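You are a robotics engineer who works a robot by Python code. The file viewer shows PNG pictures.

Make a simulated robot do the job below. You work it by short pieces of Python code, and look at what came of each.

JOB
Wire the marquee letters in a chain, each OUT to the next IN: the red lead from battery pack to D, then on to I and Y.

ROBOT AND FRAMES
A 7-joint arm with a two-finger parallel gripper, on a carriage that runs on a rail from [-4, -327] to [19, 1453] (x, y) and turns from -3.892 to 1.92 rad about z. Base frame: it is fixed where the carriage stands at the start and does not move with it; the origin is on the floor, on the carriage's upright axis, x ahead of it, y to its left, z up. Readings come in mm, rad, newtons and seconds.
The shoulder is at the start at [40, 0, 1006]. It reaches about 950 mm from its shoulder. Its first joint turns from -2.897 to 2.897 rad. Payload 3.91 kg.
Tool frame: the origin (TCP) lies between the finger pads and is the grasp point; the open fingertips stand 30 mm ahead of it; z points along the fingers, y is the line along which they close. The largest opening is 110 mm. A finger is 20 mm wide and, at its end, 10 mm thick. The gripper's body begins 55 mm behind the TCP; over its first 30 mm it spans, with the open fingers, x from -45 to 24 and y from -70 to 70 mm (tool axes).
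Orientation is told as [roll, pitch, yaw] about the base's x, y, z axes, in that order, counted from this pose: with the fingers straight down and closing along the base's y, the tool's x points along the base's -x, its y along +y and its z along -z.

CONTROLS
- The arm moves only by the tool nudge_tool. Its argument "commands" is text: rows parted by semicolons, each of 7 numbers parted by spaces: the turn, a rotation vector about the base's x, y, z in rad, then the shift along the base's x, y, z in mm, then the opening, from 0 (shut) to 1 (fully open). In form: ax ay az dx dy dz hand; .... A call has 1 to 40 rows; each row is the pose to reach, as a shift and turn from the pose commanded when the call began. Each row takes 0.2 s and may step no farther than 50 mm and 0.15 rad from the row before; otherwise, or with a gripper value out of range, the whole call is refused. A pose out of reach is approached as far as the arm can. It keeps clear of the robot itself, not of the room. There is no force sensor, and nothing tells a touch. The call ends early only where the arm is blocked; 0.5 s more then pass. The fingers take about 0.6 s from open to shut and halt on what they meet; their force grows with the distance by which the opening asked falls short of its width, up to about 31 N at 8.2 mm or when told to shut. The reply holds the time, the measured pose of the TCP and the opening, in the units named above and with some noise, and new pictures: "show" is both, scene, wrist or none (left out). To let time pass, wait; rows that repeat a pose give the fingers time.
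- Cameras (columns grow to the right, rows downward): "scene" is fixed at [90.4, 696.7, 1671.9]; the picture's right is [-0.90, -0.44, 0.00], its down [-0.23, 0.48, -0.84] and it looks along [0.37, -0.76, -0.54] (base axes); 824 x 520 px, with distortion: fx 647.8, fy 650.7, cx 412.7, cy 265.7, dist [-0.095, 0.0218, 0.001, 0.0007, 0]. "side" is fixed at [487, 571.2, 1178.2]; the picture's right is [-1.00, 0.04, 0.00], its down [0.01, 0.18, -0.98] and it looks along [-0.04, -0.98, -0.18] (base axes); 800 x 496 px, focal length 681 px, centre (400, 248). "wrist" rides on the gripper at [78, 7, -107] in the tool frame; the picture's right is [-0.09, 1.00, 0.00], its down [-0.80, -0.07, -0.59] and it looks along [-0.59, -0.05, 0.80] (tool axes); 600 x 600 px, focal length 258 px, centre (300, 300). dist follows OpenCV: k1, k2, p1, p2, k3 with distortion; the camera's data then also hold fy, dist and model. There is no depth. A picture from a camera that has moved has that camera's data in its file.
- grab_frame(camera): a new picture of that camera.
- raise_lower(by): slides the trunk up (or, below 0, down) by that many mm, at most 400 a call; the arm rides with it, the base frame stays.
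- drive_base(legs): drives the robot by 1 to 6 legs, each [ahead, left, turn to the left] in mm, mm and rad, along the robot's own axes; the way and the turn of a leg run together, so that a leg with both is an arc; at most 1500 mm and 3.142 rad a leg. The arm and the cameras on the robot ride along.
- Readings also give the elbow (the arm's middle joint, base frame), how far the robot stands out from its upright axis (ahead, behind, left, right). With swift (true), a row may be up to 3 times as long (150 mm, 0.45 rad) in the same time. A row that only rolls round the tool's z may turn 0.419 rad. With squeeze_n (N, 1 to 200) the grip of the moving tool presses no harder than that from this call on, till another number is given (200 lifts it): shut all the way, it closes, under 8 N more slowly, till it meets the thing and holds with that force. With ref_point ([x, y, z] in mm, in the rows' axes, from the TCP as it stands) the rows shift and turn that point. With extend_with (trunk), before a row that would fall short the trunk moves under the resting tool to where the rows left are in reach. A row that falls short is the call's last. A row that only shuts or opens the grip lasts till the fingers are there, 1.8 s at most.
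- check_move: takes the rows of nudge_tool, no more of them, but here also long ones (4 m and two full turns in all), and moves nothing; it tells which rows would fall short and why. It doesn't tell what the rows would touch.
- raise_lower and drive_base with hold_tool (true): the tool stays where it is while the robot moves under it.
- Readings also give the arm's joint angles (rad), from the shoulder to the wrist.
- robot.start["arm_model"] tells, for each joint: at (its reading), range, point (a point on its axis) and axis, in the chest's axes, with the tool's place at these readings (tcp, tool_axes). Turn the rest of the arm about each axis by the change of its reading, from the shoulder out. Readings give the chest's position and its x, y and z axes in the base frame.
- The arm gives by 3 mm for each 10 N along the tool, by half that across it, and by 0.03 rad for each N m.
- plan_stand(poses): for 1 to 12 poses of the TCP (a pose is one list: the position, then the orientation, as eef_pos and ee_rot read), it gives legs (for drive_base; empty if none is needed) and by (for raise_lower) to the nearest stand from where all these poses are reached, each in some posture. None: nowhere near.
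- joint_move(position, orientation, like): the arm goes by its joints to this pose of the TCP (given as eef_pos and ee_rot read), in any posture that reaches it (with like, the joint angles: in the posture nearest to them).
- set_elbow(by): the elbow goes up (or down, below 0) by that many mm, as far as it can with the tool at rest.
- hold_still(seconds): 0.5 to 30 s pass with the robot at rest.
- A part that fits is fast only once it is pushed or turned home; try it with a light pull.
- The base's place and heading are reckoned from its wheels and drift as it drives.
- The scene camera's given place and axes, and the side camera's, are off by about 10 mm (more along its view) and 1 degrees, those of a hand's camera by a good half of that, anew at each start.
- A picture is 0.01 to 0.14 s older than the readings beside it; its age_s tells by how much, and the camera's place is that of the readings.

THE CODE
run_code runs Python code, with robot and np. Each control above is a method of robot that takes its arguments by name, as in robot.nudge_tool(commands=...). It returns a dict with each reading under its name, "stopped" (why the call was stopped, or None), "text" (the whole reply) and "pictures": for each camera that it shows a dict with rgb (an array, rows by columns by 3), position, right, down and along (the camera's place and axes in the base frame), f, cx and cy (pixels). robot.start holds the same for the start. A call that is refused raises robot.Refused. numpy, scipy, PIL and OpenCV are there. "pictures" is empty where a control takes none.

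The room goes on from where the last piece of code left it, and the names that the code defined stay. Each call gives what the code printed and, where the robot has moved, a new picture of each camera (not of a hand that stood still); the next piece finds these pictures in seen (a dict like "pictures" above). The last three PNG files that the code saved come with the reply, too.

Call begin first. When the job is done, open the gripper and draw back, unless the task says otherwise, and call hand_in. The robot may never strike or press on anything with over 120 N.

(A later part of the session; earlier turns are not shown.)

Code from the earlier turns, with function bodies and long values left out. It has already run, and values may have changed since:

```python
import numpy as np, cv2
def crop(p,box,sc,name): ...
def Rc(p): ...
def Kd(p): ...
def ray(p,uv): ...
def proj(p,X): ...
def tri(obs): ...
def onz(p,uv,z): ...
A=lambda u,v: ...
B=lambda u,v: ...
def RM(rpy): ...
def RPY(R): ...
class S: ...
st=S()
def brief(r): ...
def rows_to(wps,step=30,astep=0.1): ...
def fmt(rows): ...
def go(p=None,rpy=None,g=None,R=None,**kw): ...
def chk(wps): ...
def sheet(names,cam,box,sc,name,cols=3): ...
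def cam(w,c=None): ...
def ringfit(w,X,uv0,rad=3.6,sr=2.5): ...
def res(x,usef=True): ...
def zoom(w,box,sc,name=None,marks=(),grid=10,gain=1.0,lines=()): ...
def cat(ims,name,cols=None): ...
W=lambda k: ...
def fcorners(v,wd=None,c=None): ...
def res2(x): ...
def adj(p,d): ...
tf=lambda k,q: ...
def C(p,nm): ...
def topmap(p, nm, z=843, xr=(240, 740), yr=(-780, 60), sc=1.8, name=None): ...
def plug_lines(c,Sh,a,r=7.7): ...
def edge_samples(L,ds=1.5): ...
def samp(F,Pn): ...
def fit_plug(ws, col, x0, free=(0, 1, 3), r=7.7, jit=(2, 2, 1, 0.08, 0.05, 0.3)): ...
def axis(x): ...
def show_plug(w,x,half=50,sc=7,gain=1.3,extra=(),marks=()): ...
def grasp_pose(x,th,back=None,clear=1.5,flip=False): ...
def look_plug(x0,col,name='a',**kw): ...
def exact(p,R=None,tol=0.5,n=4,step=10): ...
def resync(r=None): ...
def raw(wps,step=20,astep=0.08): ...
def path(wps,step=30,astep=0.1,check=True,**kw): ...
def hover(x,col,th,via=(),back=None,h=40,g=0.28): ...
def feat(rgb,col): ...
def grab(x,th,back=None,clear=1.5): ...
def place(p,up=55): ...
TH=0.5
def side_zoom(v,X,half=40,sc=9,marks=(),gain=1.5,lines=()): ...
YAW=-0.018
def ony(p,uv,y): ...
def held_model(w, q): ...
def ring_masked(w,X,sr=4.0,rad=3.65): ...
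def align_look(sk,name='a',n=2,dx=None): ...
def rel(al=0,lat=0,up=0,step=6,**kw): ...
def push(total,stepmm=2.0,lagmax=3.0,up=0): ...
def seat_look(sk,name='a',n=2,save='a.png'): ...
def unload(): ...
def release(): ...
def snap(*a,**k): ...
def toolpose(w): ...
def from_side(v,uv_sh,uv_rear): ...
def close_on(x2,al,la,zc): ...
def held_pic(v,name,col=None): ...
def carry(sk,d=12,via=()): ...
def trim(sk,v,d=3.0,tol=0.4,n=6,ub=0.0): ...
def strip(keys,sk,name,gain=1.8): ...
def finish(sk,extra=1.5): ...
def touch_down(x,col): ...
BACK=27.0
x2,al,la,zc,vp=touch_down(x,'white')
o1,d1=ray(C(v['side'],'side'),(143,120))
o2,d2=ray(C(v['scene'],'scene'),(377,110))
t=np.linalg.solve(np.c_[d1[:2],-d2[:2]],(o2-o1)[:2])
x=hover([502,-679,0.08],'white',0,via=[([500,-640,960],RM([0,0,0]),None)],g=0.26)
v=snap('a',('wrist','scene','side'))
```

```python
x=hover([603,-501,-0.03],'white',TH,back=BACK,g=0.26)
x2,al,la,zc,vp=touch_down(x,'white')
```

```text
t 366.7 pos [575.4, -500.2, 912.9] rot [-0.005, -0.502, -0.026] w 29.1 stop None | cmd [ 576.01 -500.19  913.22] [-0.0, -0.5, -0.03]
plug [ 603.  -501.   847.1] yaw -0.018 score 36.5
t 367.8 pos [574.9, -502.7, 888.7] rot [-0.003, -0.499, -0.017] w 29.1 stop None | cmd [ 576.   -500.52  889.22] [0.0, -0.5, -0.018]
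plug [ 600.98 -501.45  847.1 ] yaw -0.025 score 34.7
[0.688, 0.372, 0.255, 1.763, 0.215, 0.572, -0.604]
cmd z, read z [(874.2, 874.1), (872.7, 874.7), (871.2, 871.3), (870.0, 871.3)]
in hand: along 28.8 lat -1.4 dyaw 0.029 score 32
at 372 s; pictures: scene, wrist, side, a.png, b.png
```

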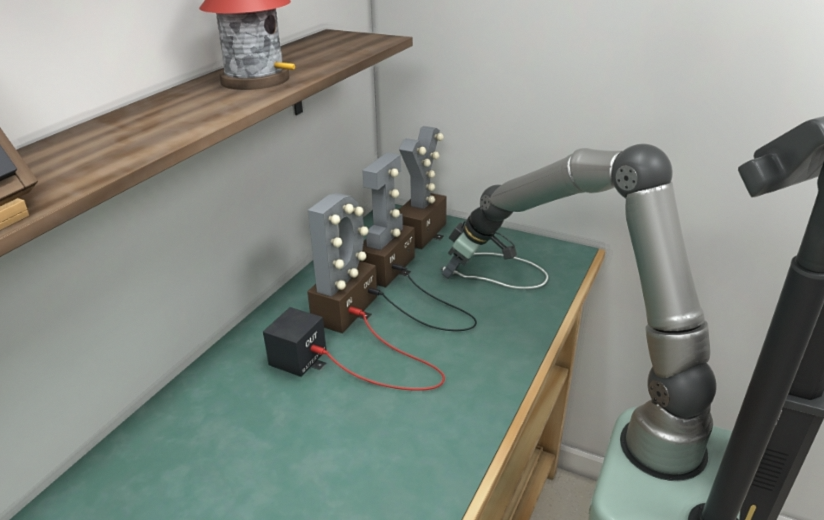

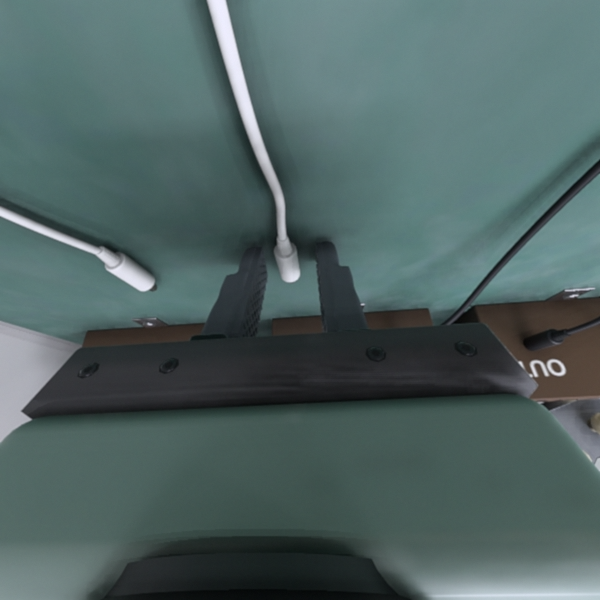

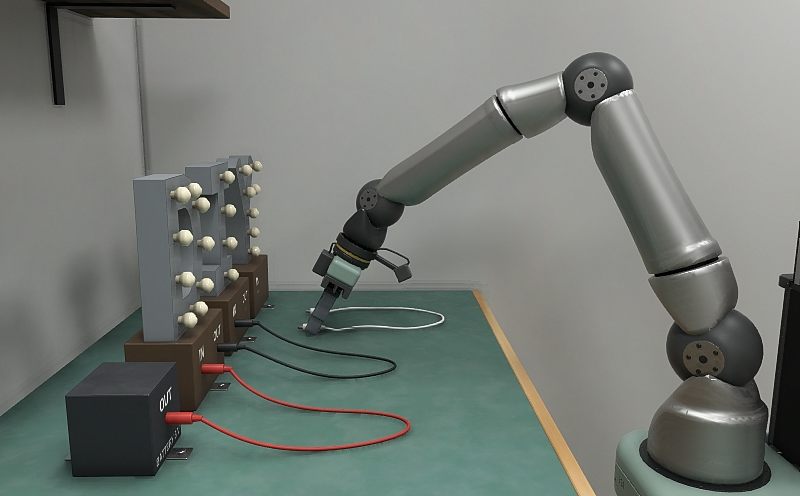

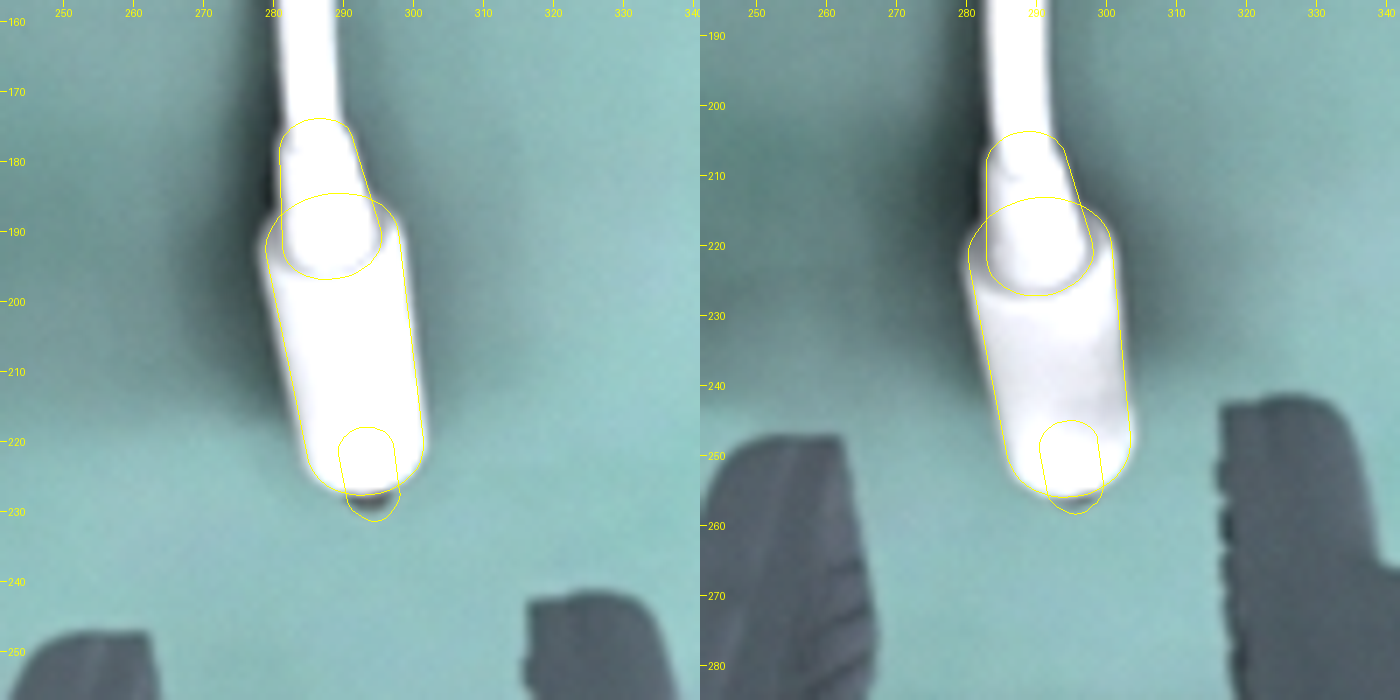

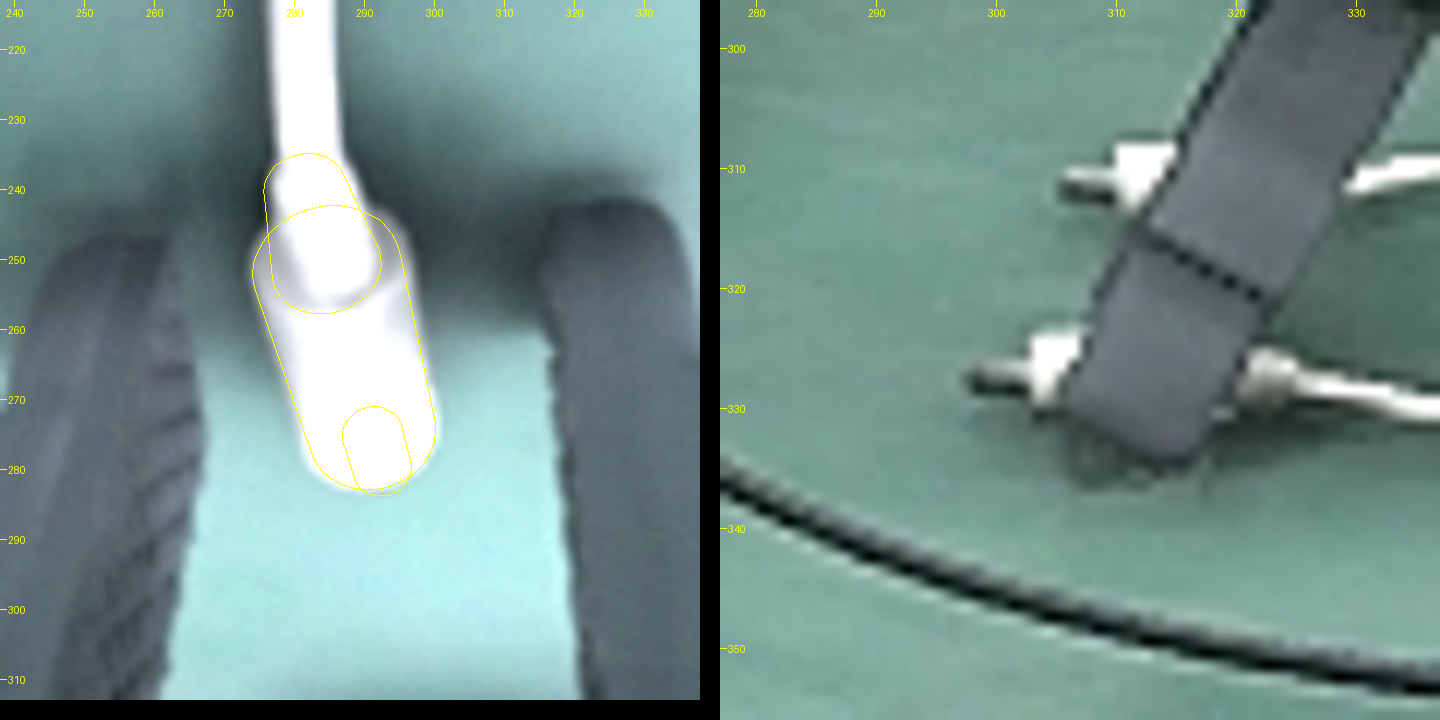

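```python
v=close_on(x2,28.3,la,870.4)
q=np.array([28.5,-0.1,-24.3,0,0])
carry('IO')
v=align_look('IO'); held_pic(v,'b.png')
```

```text
t 372.3 pos [572.5, -499.4, 871.4] rot [-0.001, -0.498, -0.019] w 29.1 stop None | cmd [ 575.26 -500.56  871.  ] [0.0, -0.5, -0.025]
t 373.0 pos [572.5, -499.2, 871.5] rot [-0.003, -0.501, -0.023] w 10.7 stop None | cmd [ 575.26 -500.56  871.  ] [0.0, -0.5, -0.025]
t 375.9 pos [643.4, -493.3, 905.6] rot [-0.001, -0.497, -0.018] w 10.7 stop None | cmd [ 644.   -493.94  905.86] [-0.0, -0.5, -0.018]
wrist: ring [293.62 288.08] pred [293.62 288.73] sc 191 n 34 | socket-tip along 11.01 lat -1.65 up -0.25 | TCP [ 643.1 -493.2  905.8]
at 377 s; pictures: scene, wrist, side, a.png, b.png
```

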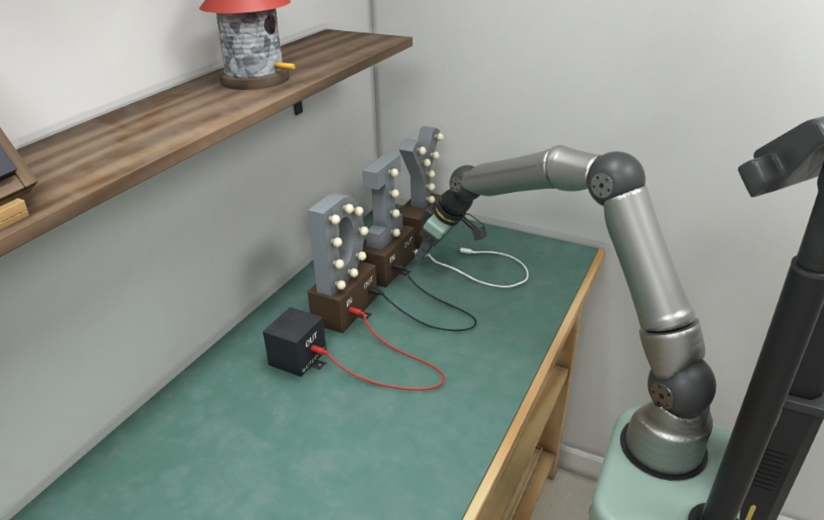

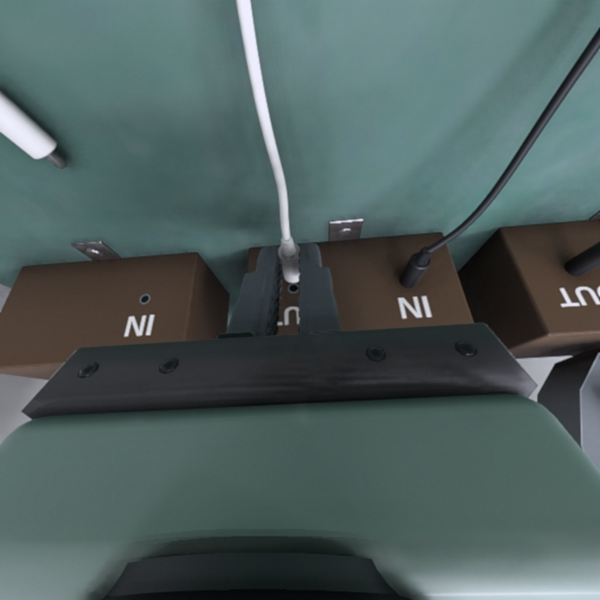

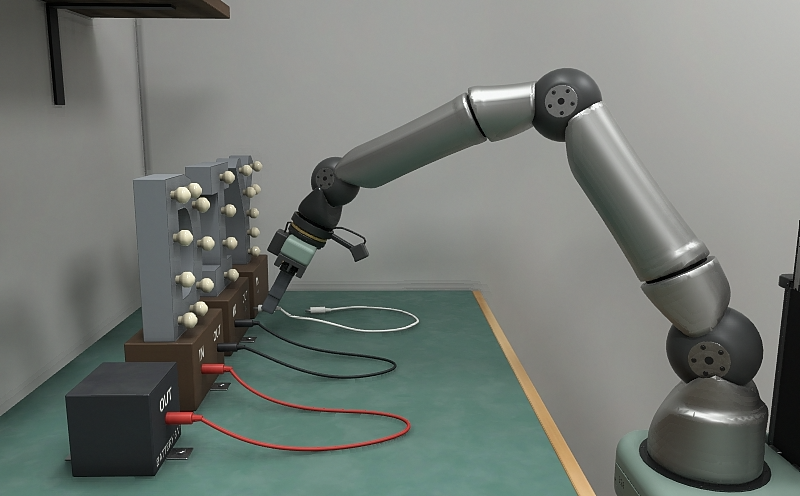

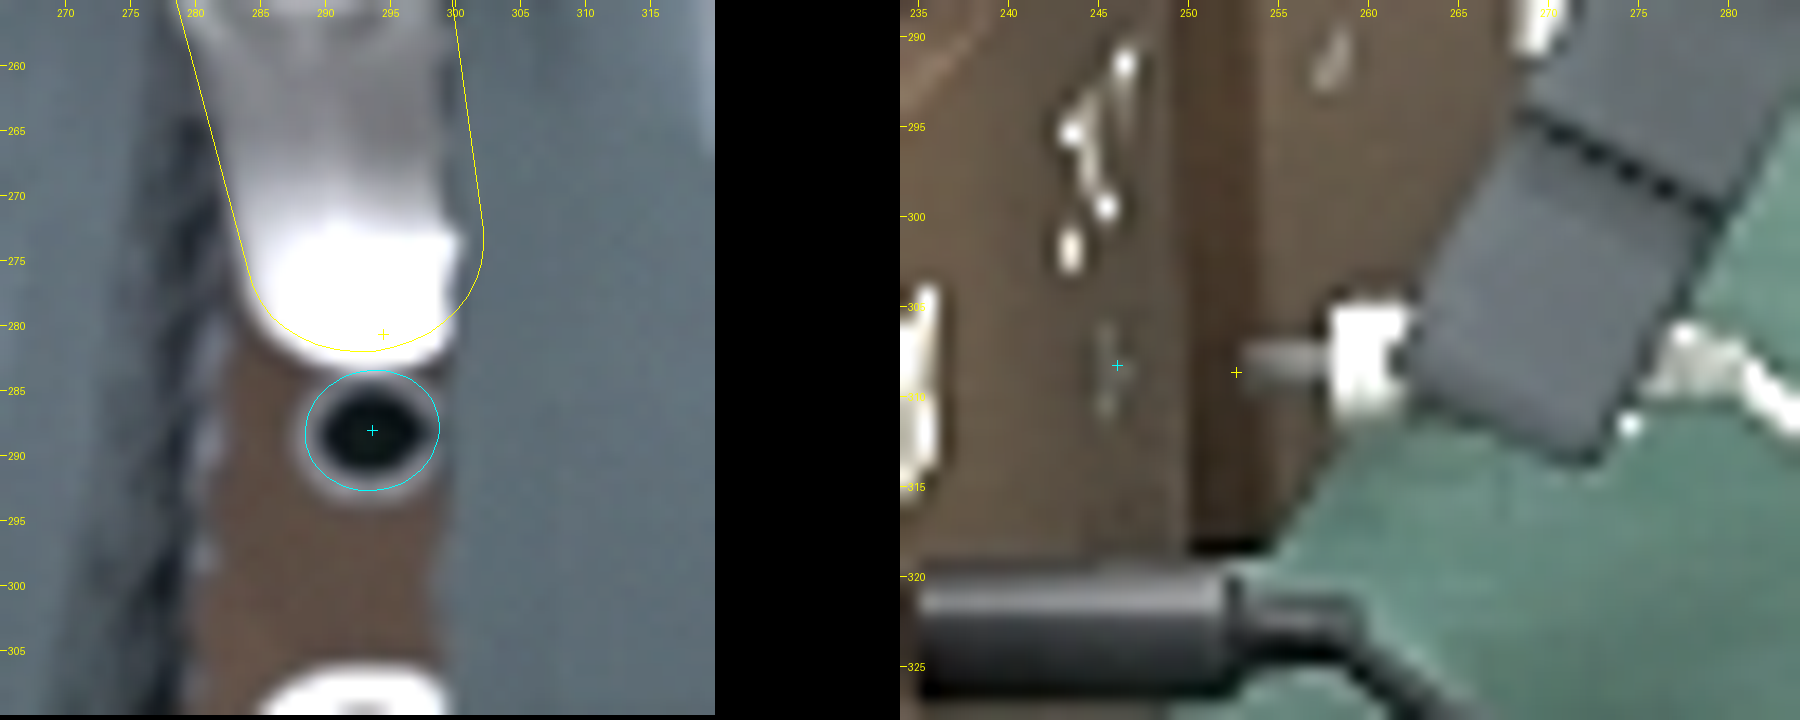

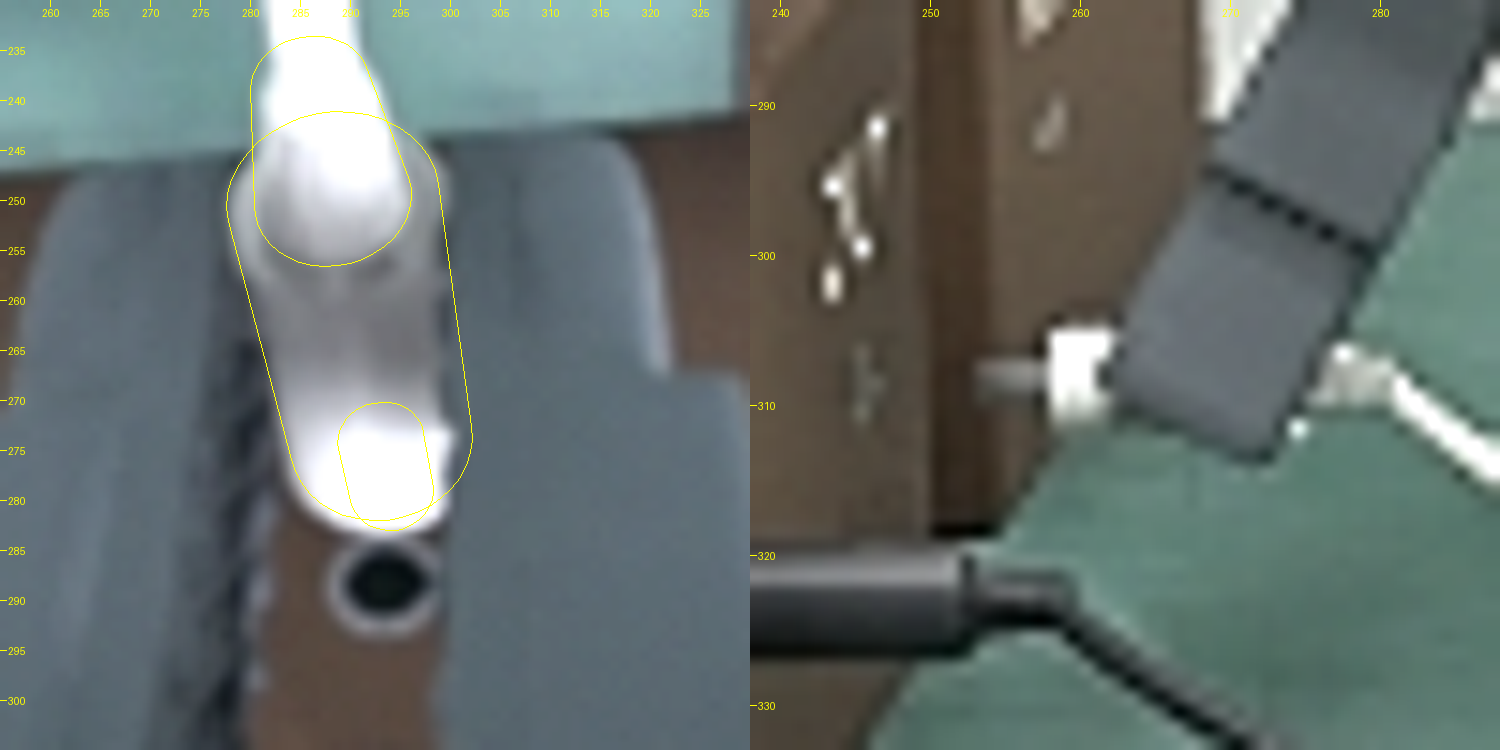

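```python
q=np.array([28.7,-0.05,-24.1,0,0])
rel(6,-1.5,-0.4,step=3)
v=align_look('IO')
v=trim('IO',v,d=4.5,ub=0.1)
```

```text
t 380.1 pos [649.6, -495.5, 905.1] rot [0.0, -0.5, -0.018] w 10.7 stop None | cmd [ 649.97 -495.55  905.46] [-0.0, -0.5, -0.018]
wrist: ring [294.42 284.61] pred [294.72 284.71] sc 144 n 25 | socket-tip along 4.62 lat -0.55 up 0.13 | TCP [ 649.6 -495.4  905. ]
wrist: ring [295.55 283.97] pred [295.15 284.82] sc 127 n 20 | socket-tip along 4.68 lat 0.23 up -0.34 | TCP [ 649.7 -494.1  904.5]
aligned
at 382 s; pictures: scene, wrist, side, a.png
```

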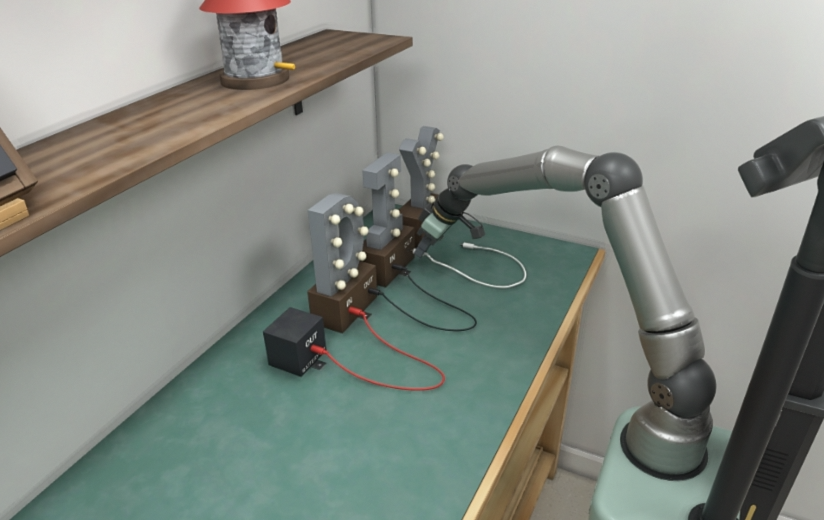

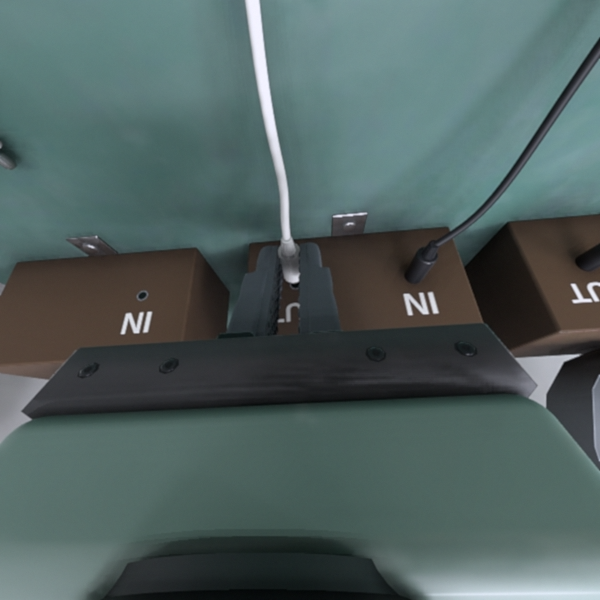

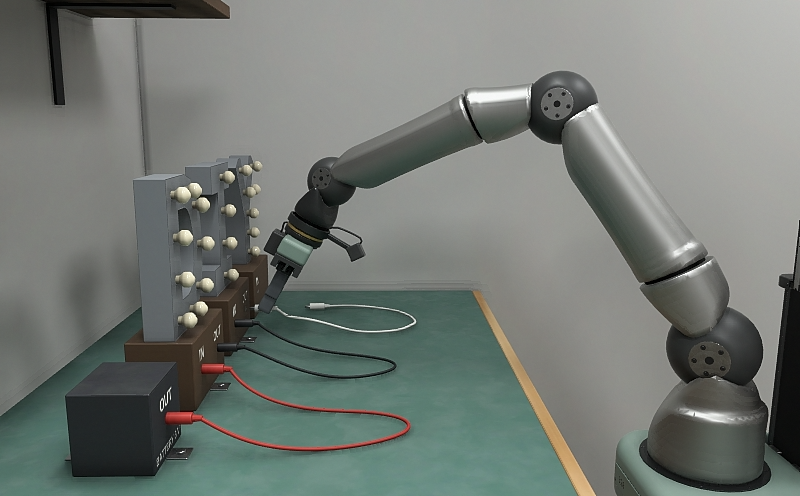

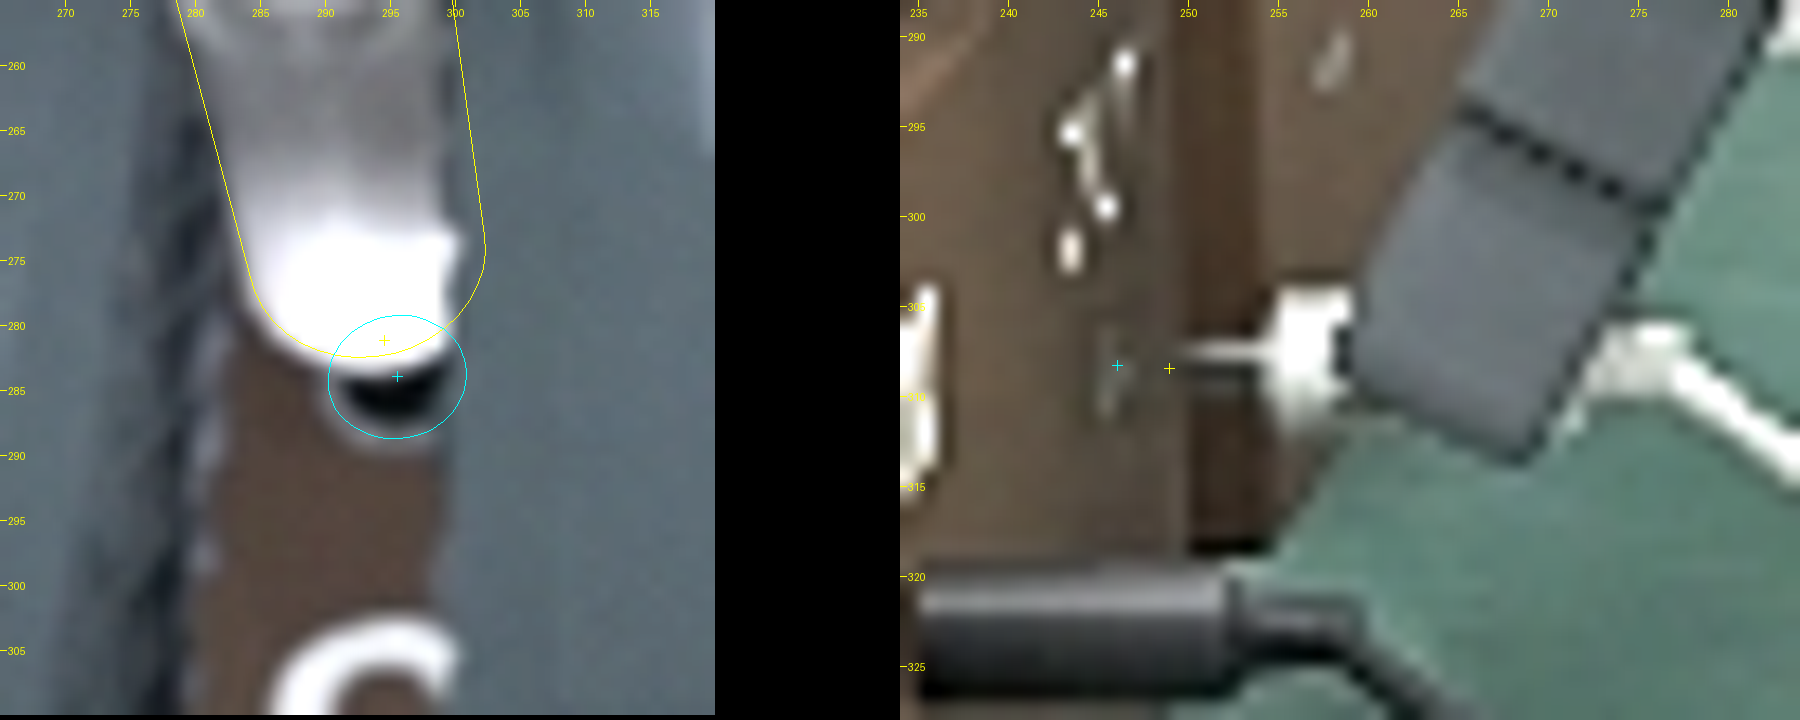

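```python
rel(1,0.1,-0.4,quiet=True)
push(9,1.5,lagmax=99)
v=seat_look('IO')
```

```text
cmd 1.5 got along 1.8 lat -0.7 up 0.2 [0.0, -0.498, -0.016] 10.7
cmd 3.0 got along 2.3 lat 0.3 up 0.9 [-0.001, -0.499, -0.017] 10.7
cmd 4.5 got along 5.2 lat -0.6 up -0.8 [0.002, -0.496, -0.018] 10.7
cmd 6.0 got along 4.4 lat 1.3 up -0.1 [0.002, -0.496, -0.018] 10.7
cmd 7.5 got along 6.9 lat 0.2 up -0.4 [0.0, -0.497, -0.017] 10.7
cmd 9.0 got along 6.4 lat -0.1 up -0.6 [0.0, -0.495, -0.017] 10.7
TCP [ 657.3 -495.7  905. ] cmd [ 660.05 -496.04  905.23]
at 388 s; pictures: scene, wrist, side, a.png
```

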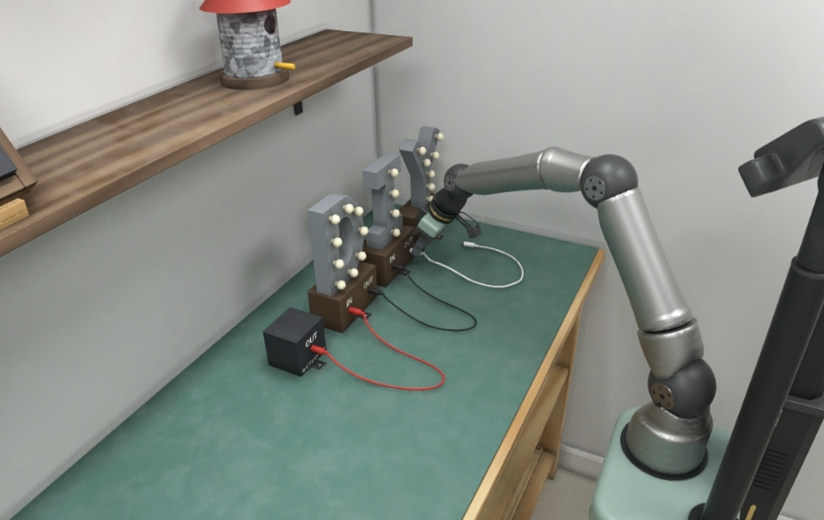

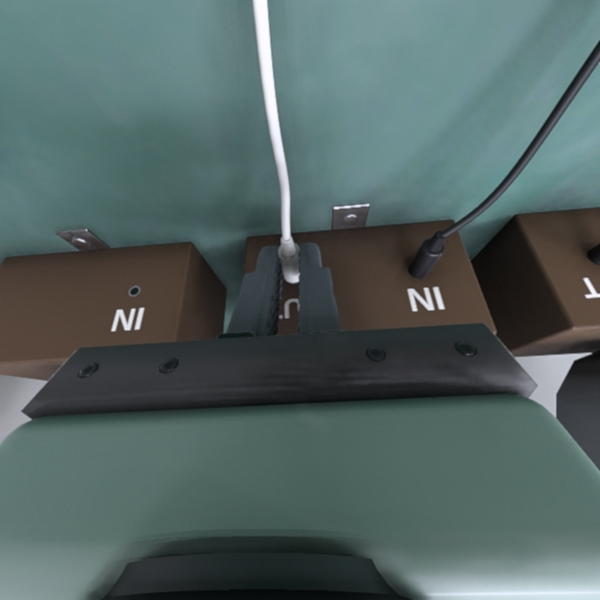

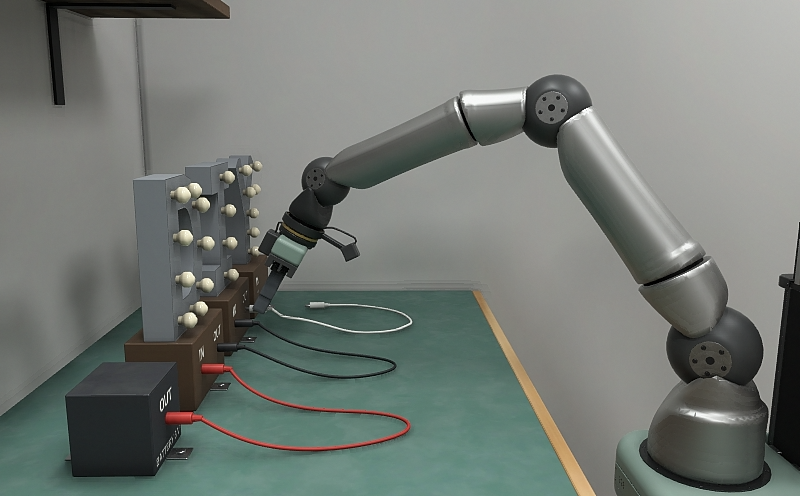

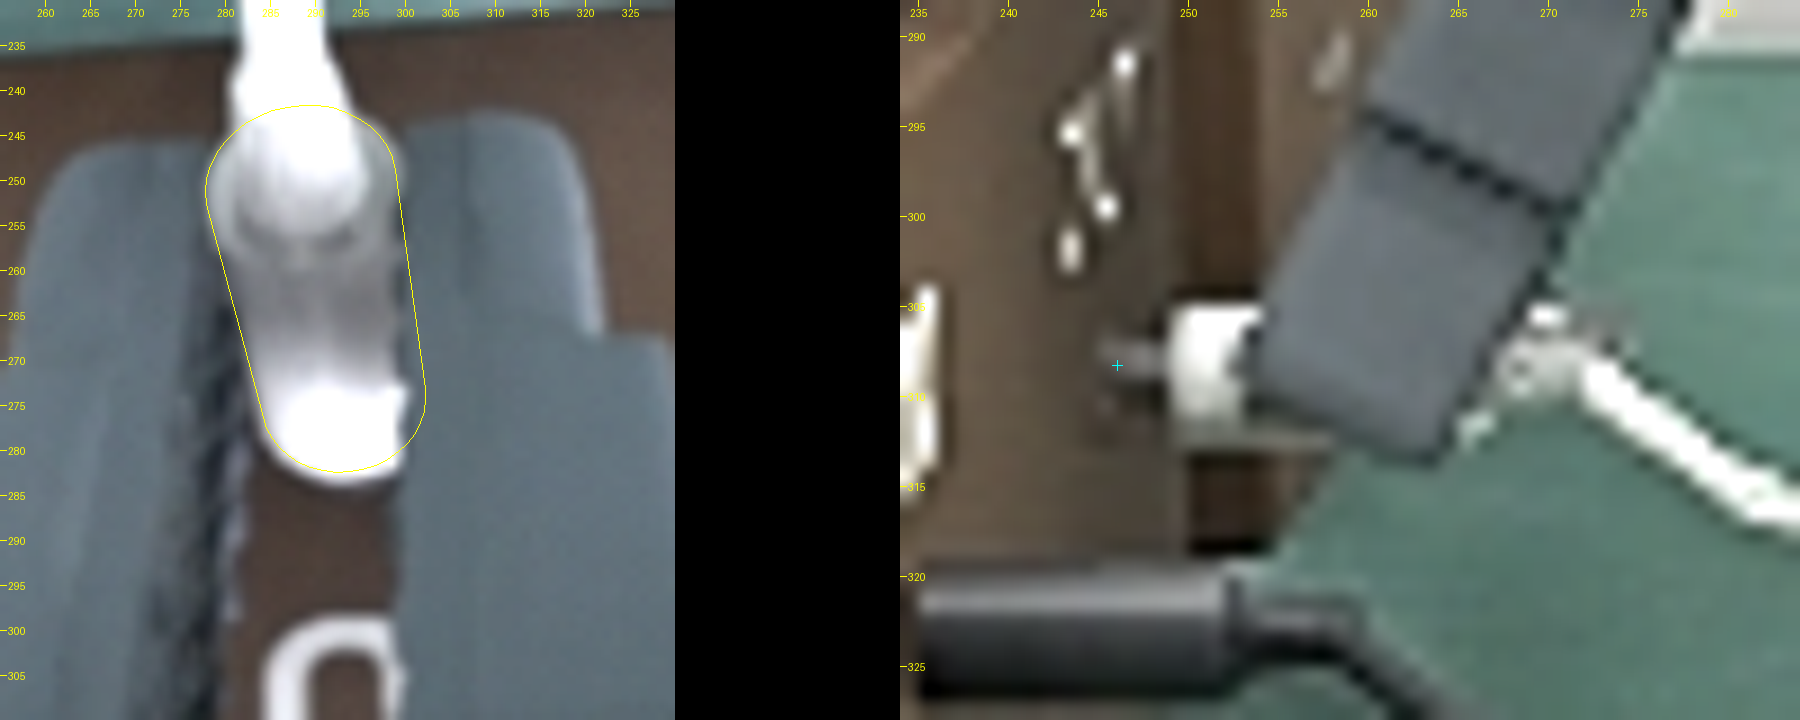

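```python
push(10.5,1.5,lagmax=99)
v=seat_look('IO')
```

```text
cmd 1.5 got along 1.5 lat 0.2 up -0.6 [0.002, -0.493, -0.017] 10.7
cmd 3.0 got along 2.0 lat -0.6 up -0.3 [0.001, -0.491, -0.019] 10.7
cmd 4.5 got along 2.7 lat 0.5 up 0.9 [0.002, -0.488, -0.016] 10.7
cmd 6.0 got along 3.2 lat 0.6 up 1.0 [0.001, -0.485, -0.017] 10.7
cmd 7.5 got along 8.1 lat 1.5 up 0.5 [0.002, -0.488, -0.02] 10.7
cmd 9.0 got along 8.4 lat 1.6 up 0.4 [0.002, -0.488, -0.02] 10.7
cmd 10.5 got along 8.8 lat 1.0 up -0.6 [0.001, -0.486, -0.019] 10.7
TCP [ 666.1 -494.9  904.4] cmd [ 670.55 -496.23  905.23]
at 392 s; pictures: scene, wrist, side, a.png
```

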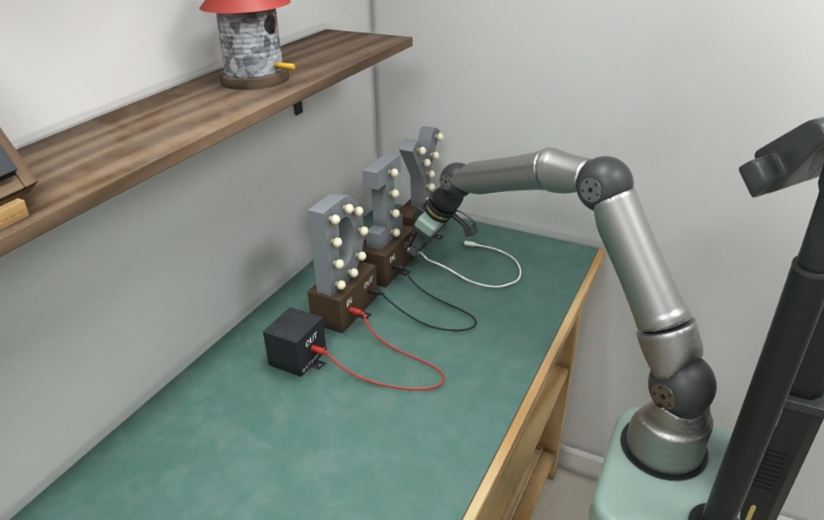

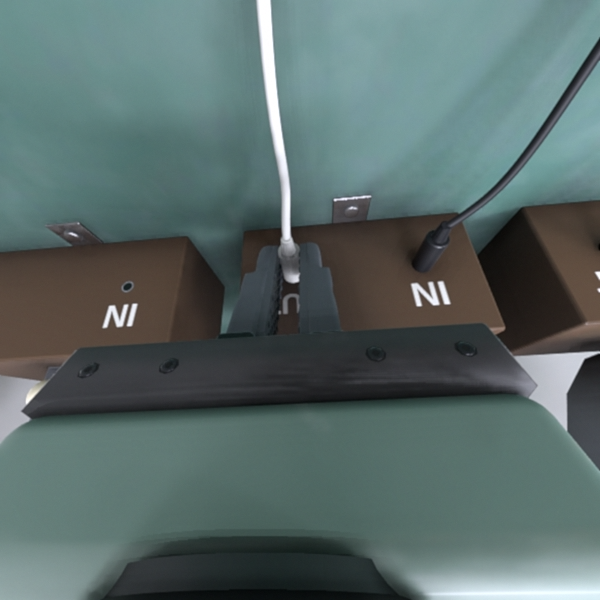

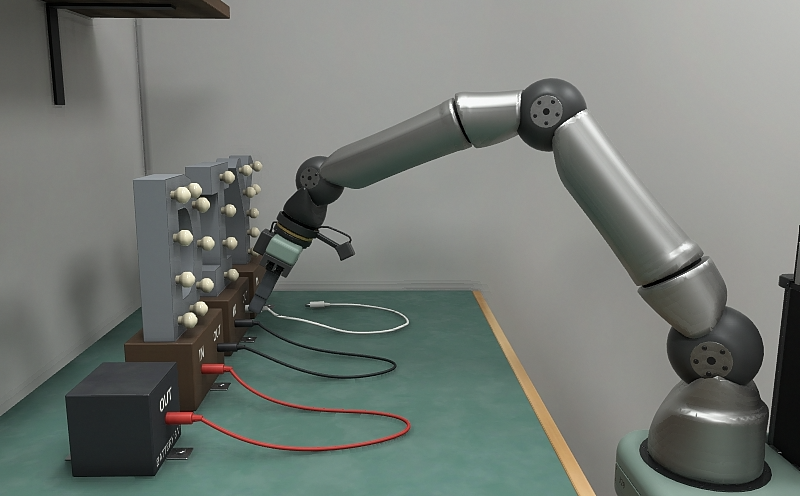

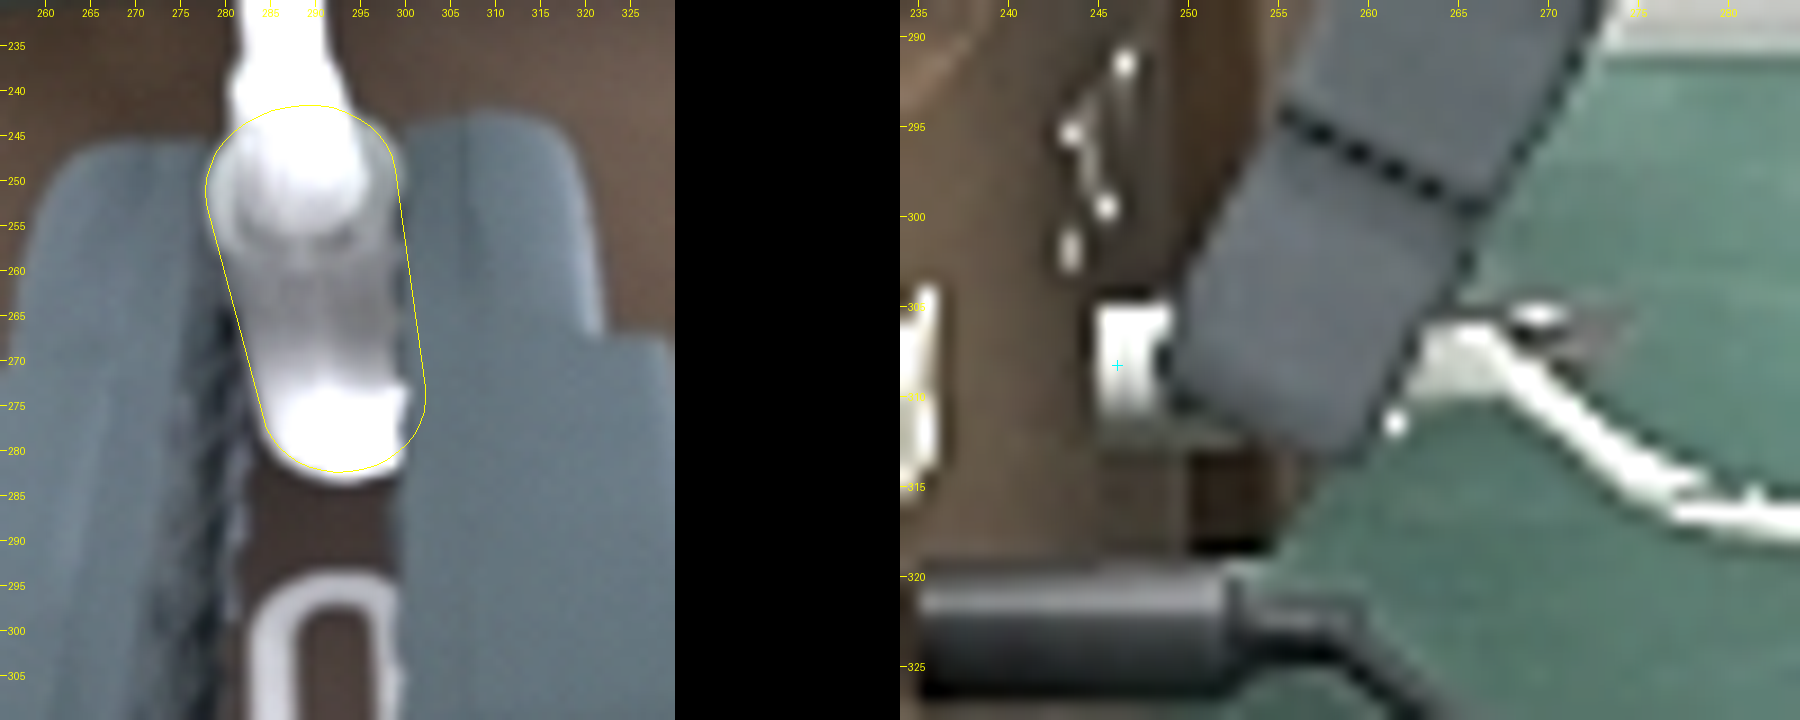

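```python
v=finish('IO',extra=1.5)
```

```text
cmd 1.5 got along 0.1 lat 0.0 up 0.0 [0.002, -0.483, -0.018] 10.7
t 394.5 pos [666.0, -494.9, 904.2] rot [-0.001, -0.489, -0.019] w 10.7 stop None | cmd [ 667.68 -496.18  905.23] [-0.0, -0.5, -0.018]
t 395.5 pos [665.9, -494.7, 906.5] rot [0.001, -0.495, -0.017] w 12.3 stop None | cmd [ 667.68 -496.18  905.23] [-0.0, -0.5, -0.018]
t 396.7 pos [665.0, -495.5, 906.4] rot [0.0, -0.504, -0.02] w 12.3 stop None | cmd [ 664.18 -496.12  905.23] [-0.0, -0.5, -0.018]
t 400.6 pos [607.9, -494.2, 950.9] rot [0.001, -0.505, -0.019] w 29.9 stop None | cmd [ 609.19 -495.13  950.23] [-0.0, -0.5, -0.018]
at 401 s; pictures: scene, wrist, side, a.png, b.png
```

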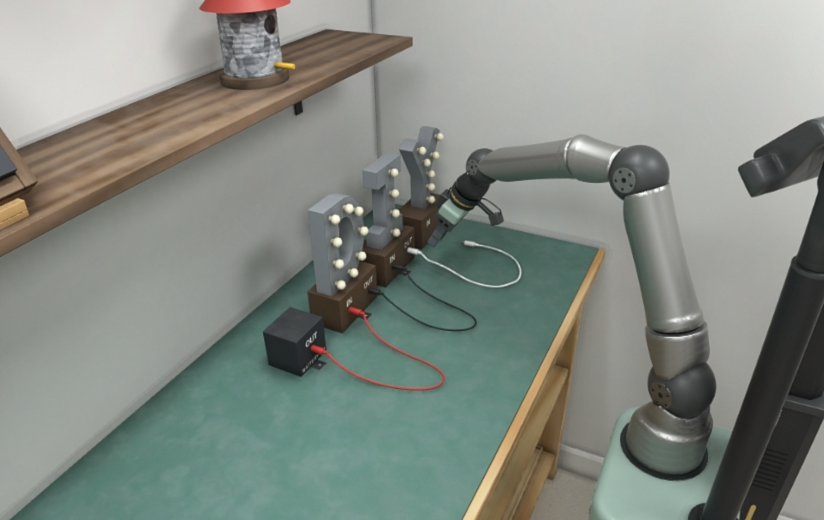

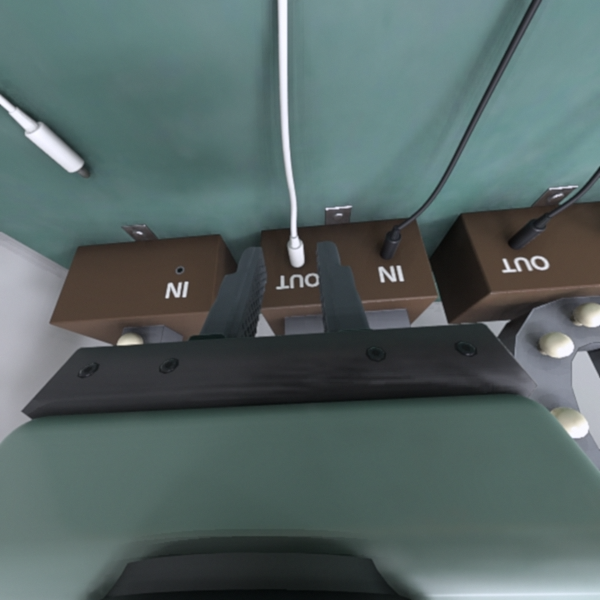

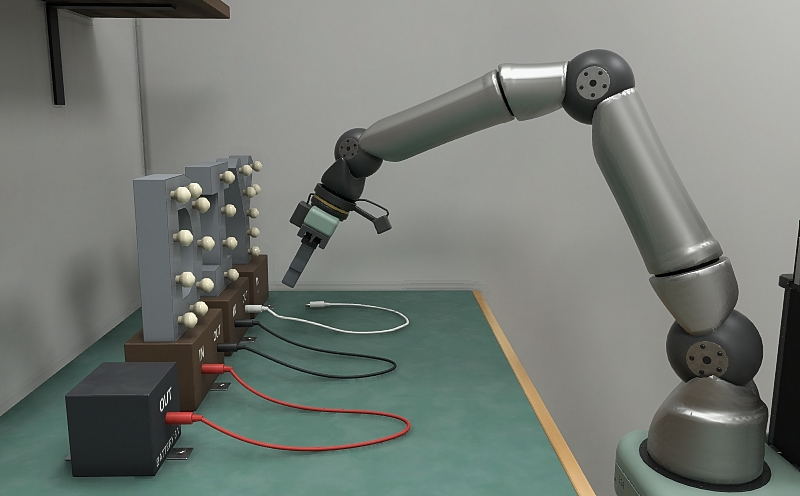

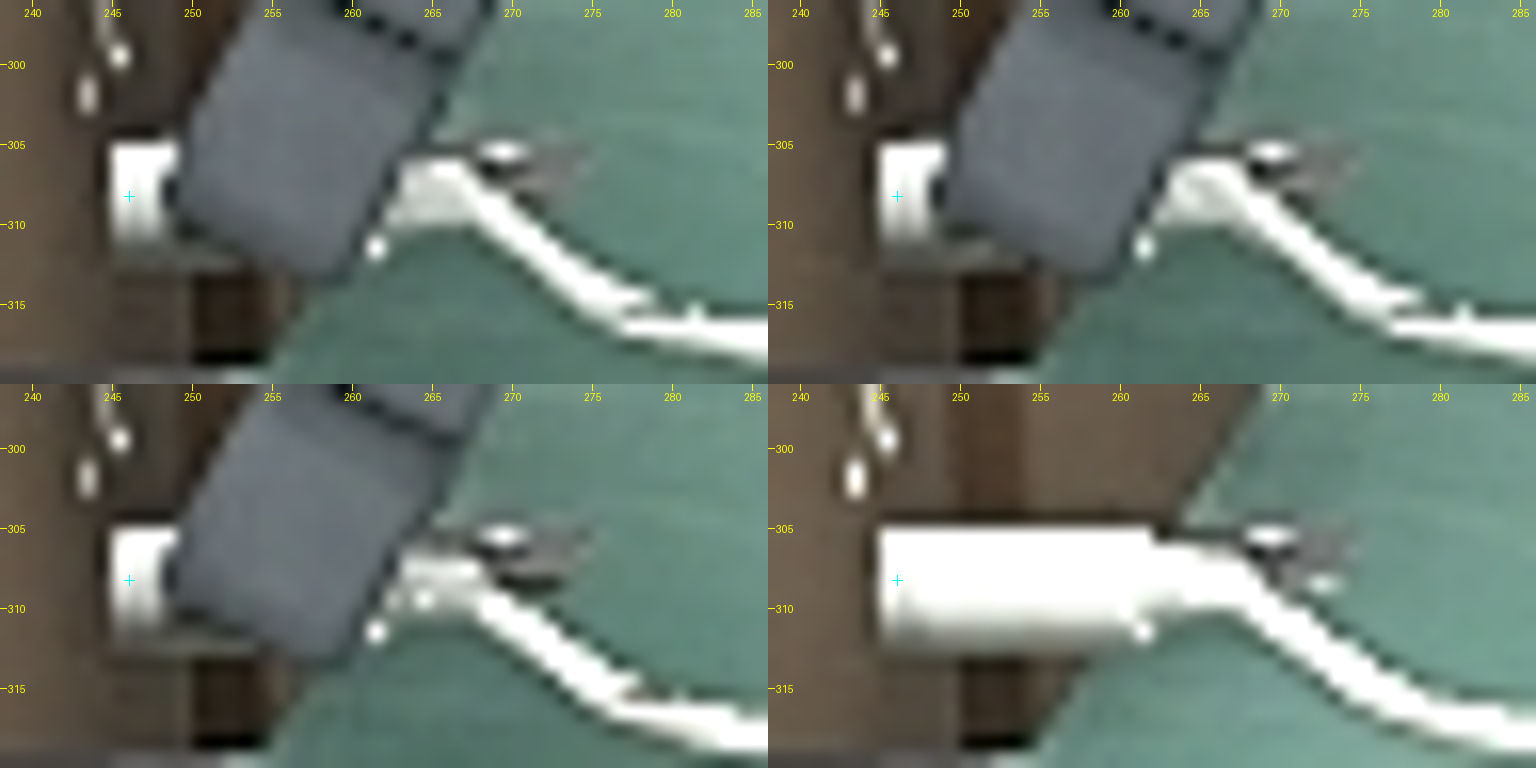

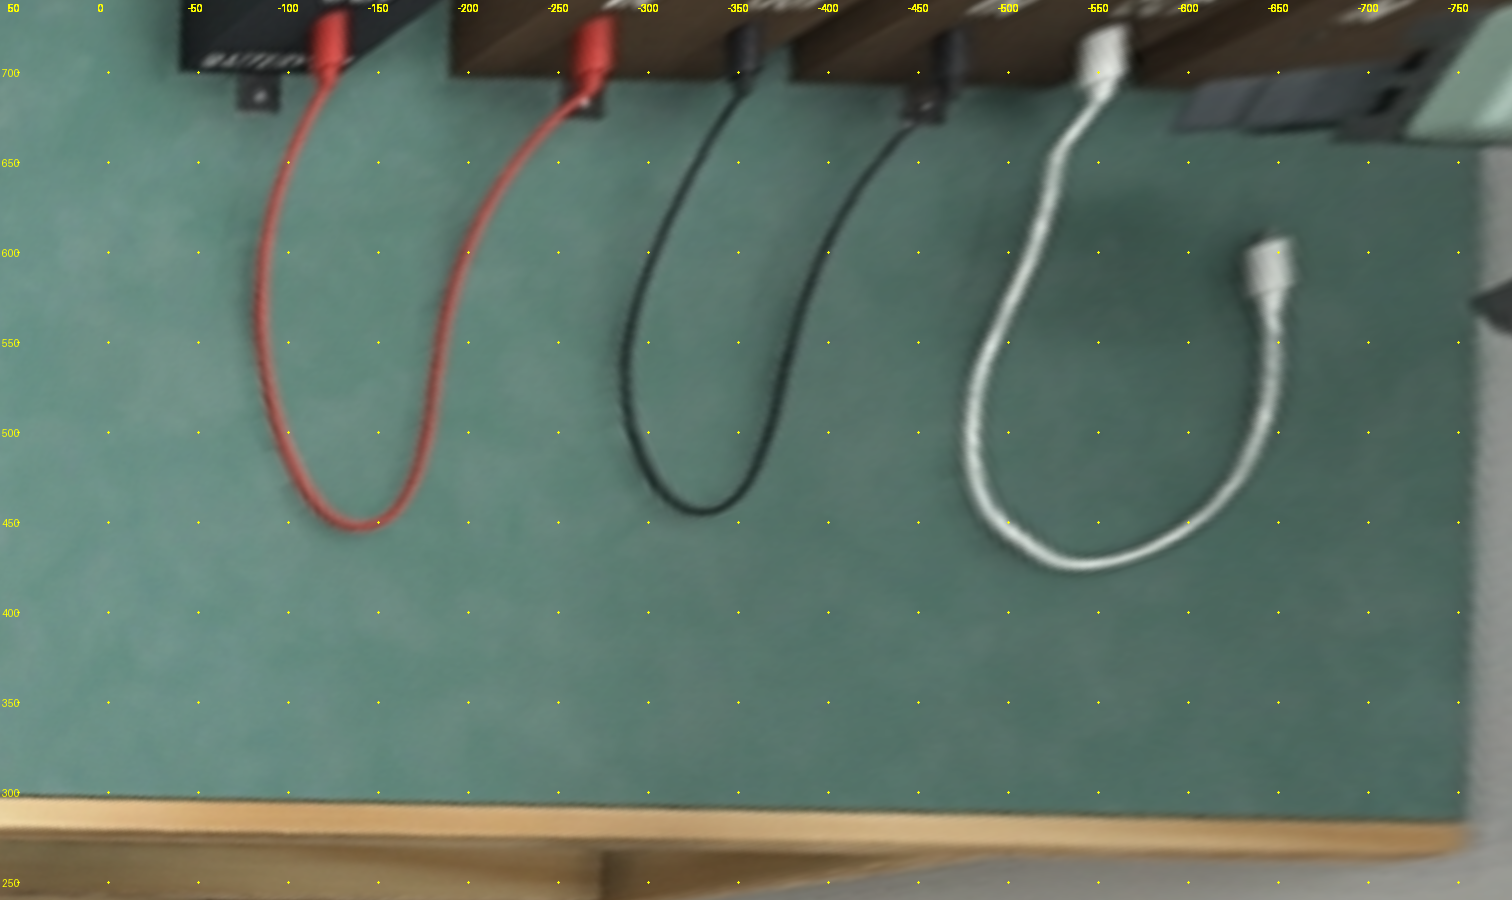

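```python
x=hover([604,-639,0.08],'white',TH,back=BACK,g=0.26,via=[([580,-600,960],None,None)])
x2,al,la,zc,vp=touch_down(x,'white')
```

```text
t 403.0 pos [575.6, -639.3, 912.4] rot [0.004, -0.505, 0.079] w 28.8 stop None | cmd [ 577.09 -641.16  913.22] [0.0, -0.5, 0.08]
plug [ 605.09 -637.09  847.1 ] yaw 0.089 score 34.9
t 404.0 pos [577.1, -636.5, 889.6] rot [0.003, -0.501, 0.09] w 28.8 stop None | cmd [ 578.2  -639.49  889.22] [0.0, -0.5, 0.089]
plug [ 604.24 -636.99  847.1 ] yaw 0.090 score 34.9
[0.902, 0.586, 0.29, 1.429, 0.264, 0.794, -0.927]
cmd z, read z [(874.2, 874.7), (872.7, 872.8), (871.2, 870.9), (870.0, 870.7), (868.8, 870.7)]
in hand: along 26.2 lat -2.5 dyaw 0.001 score 33
at 409 s; pictures: scene, wrist, side, a.png, b.png
```

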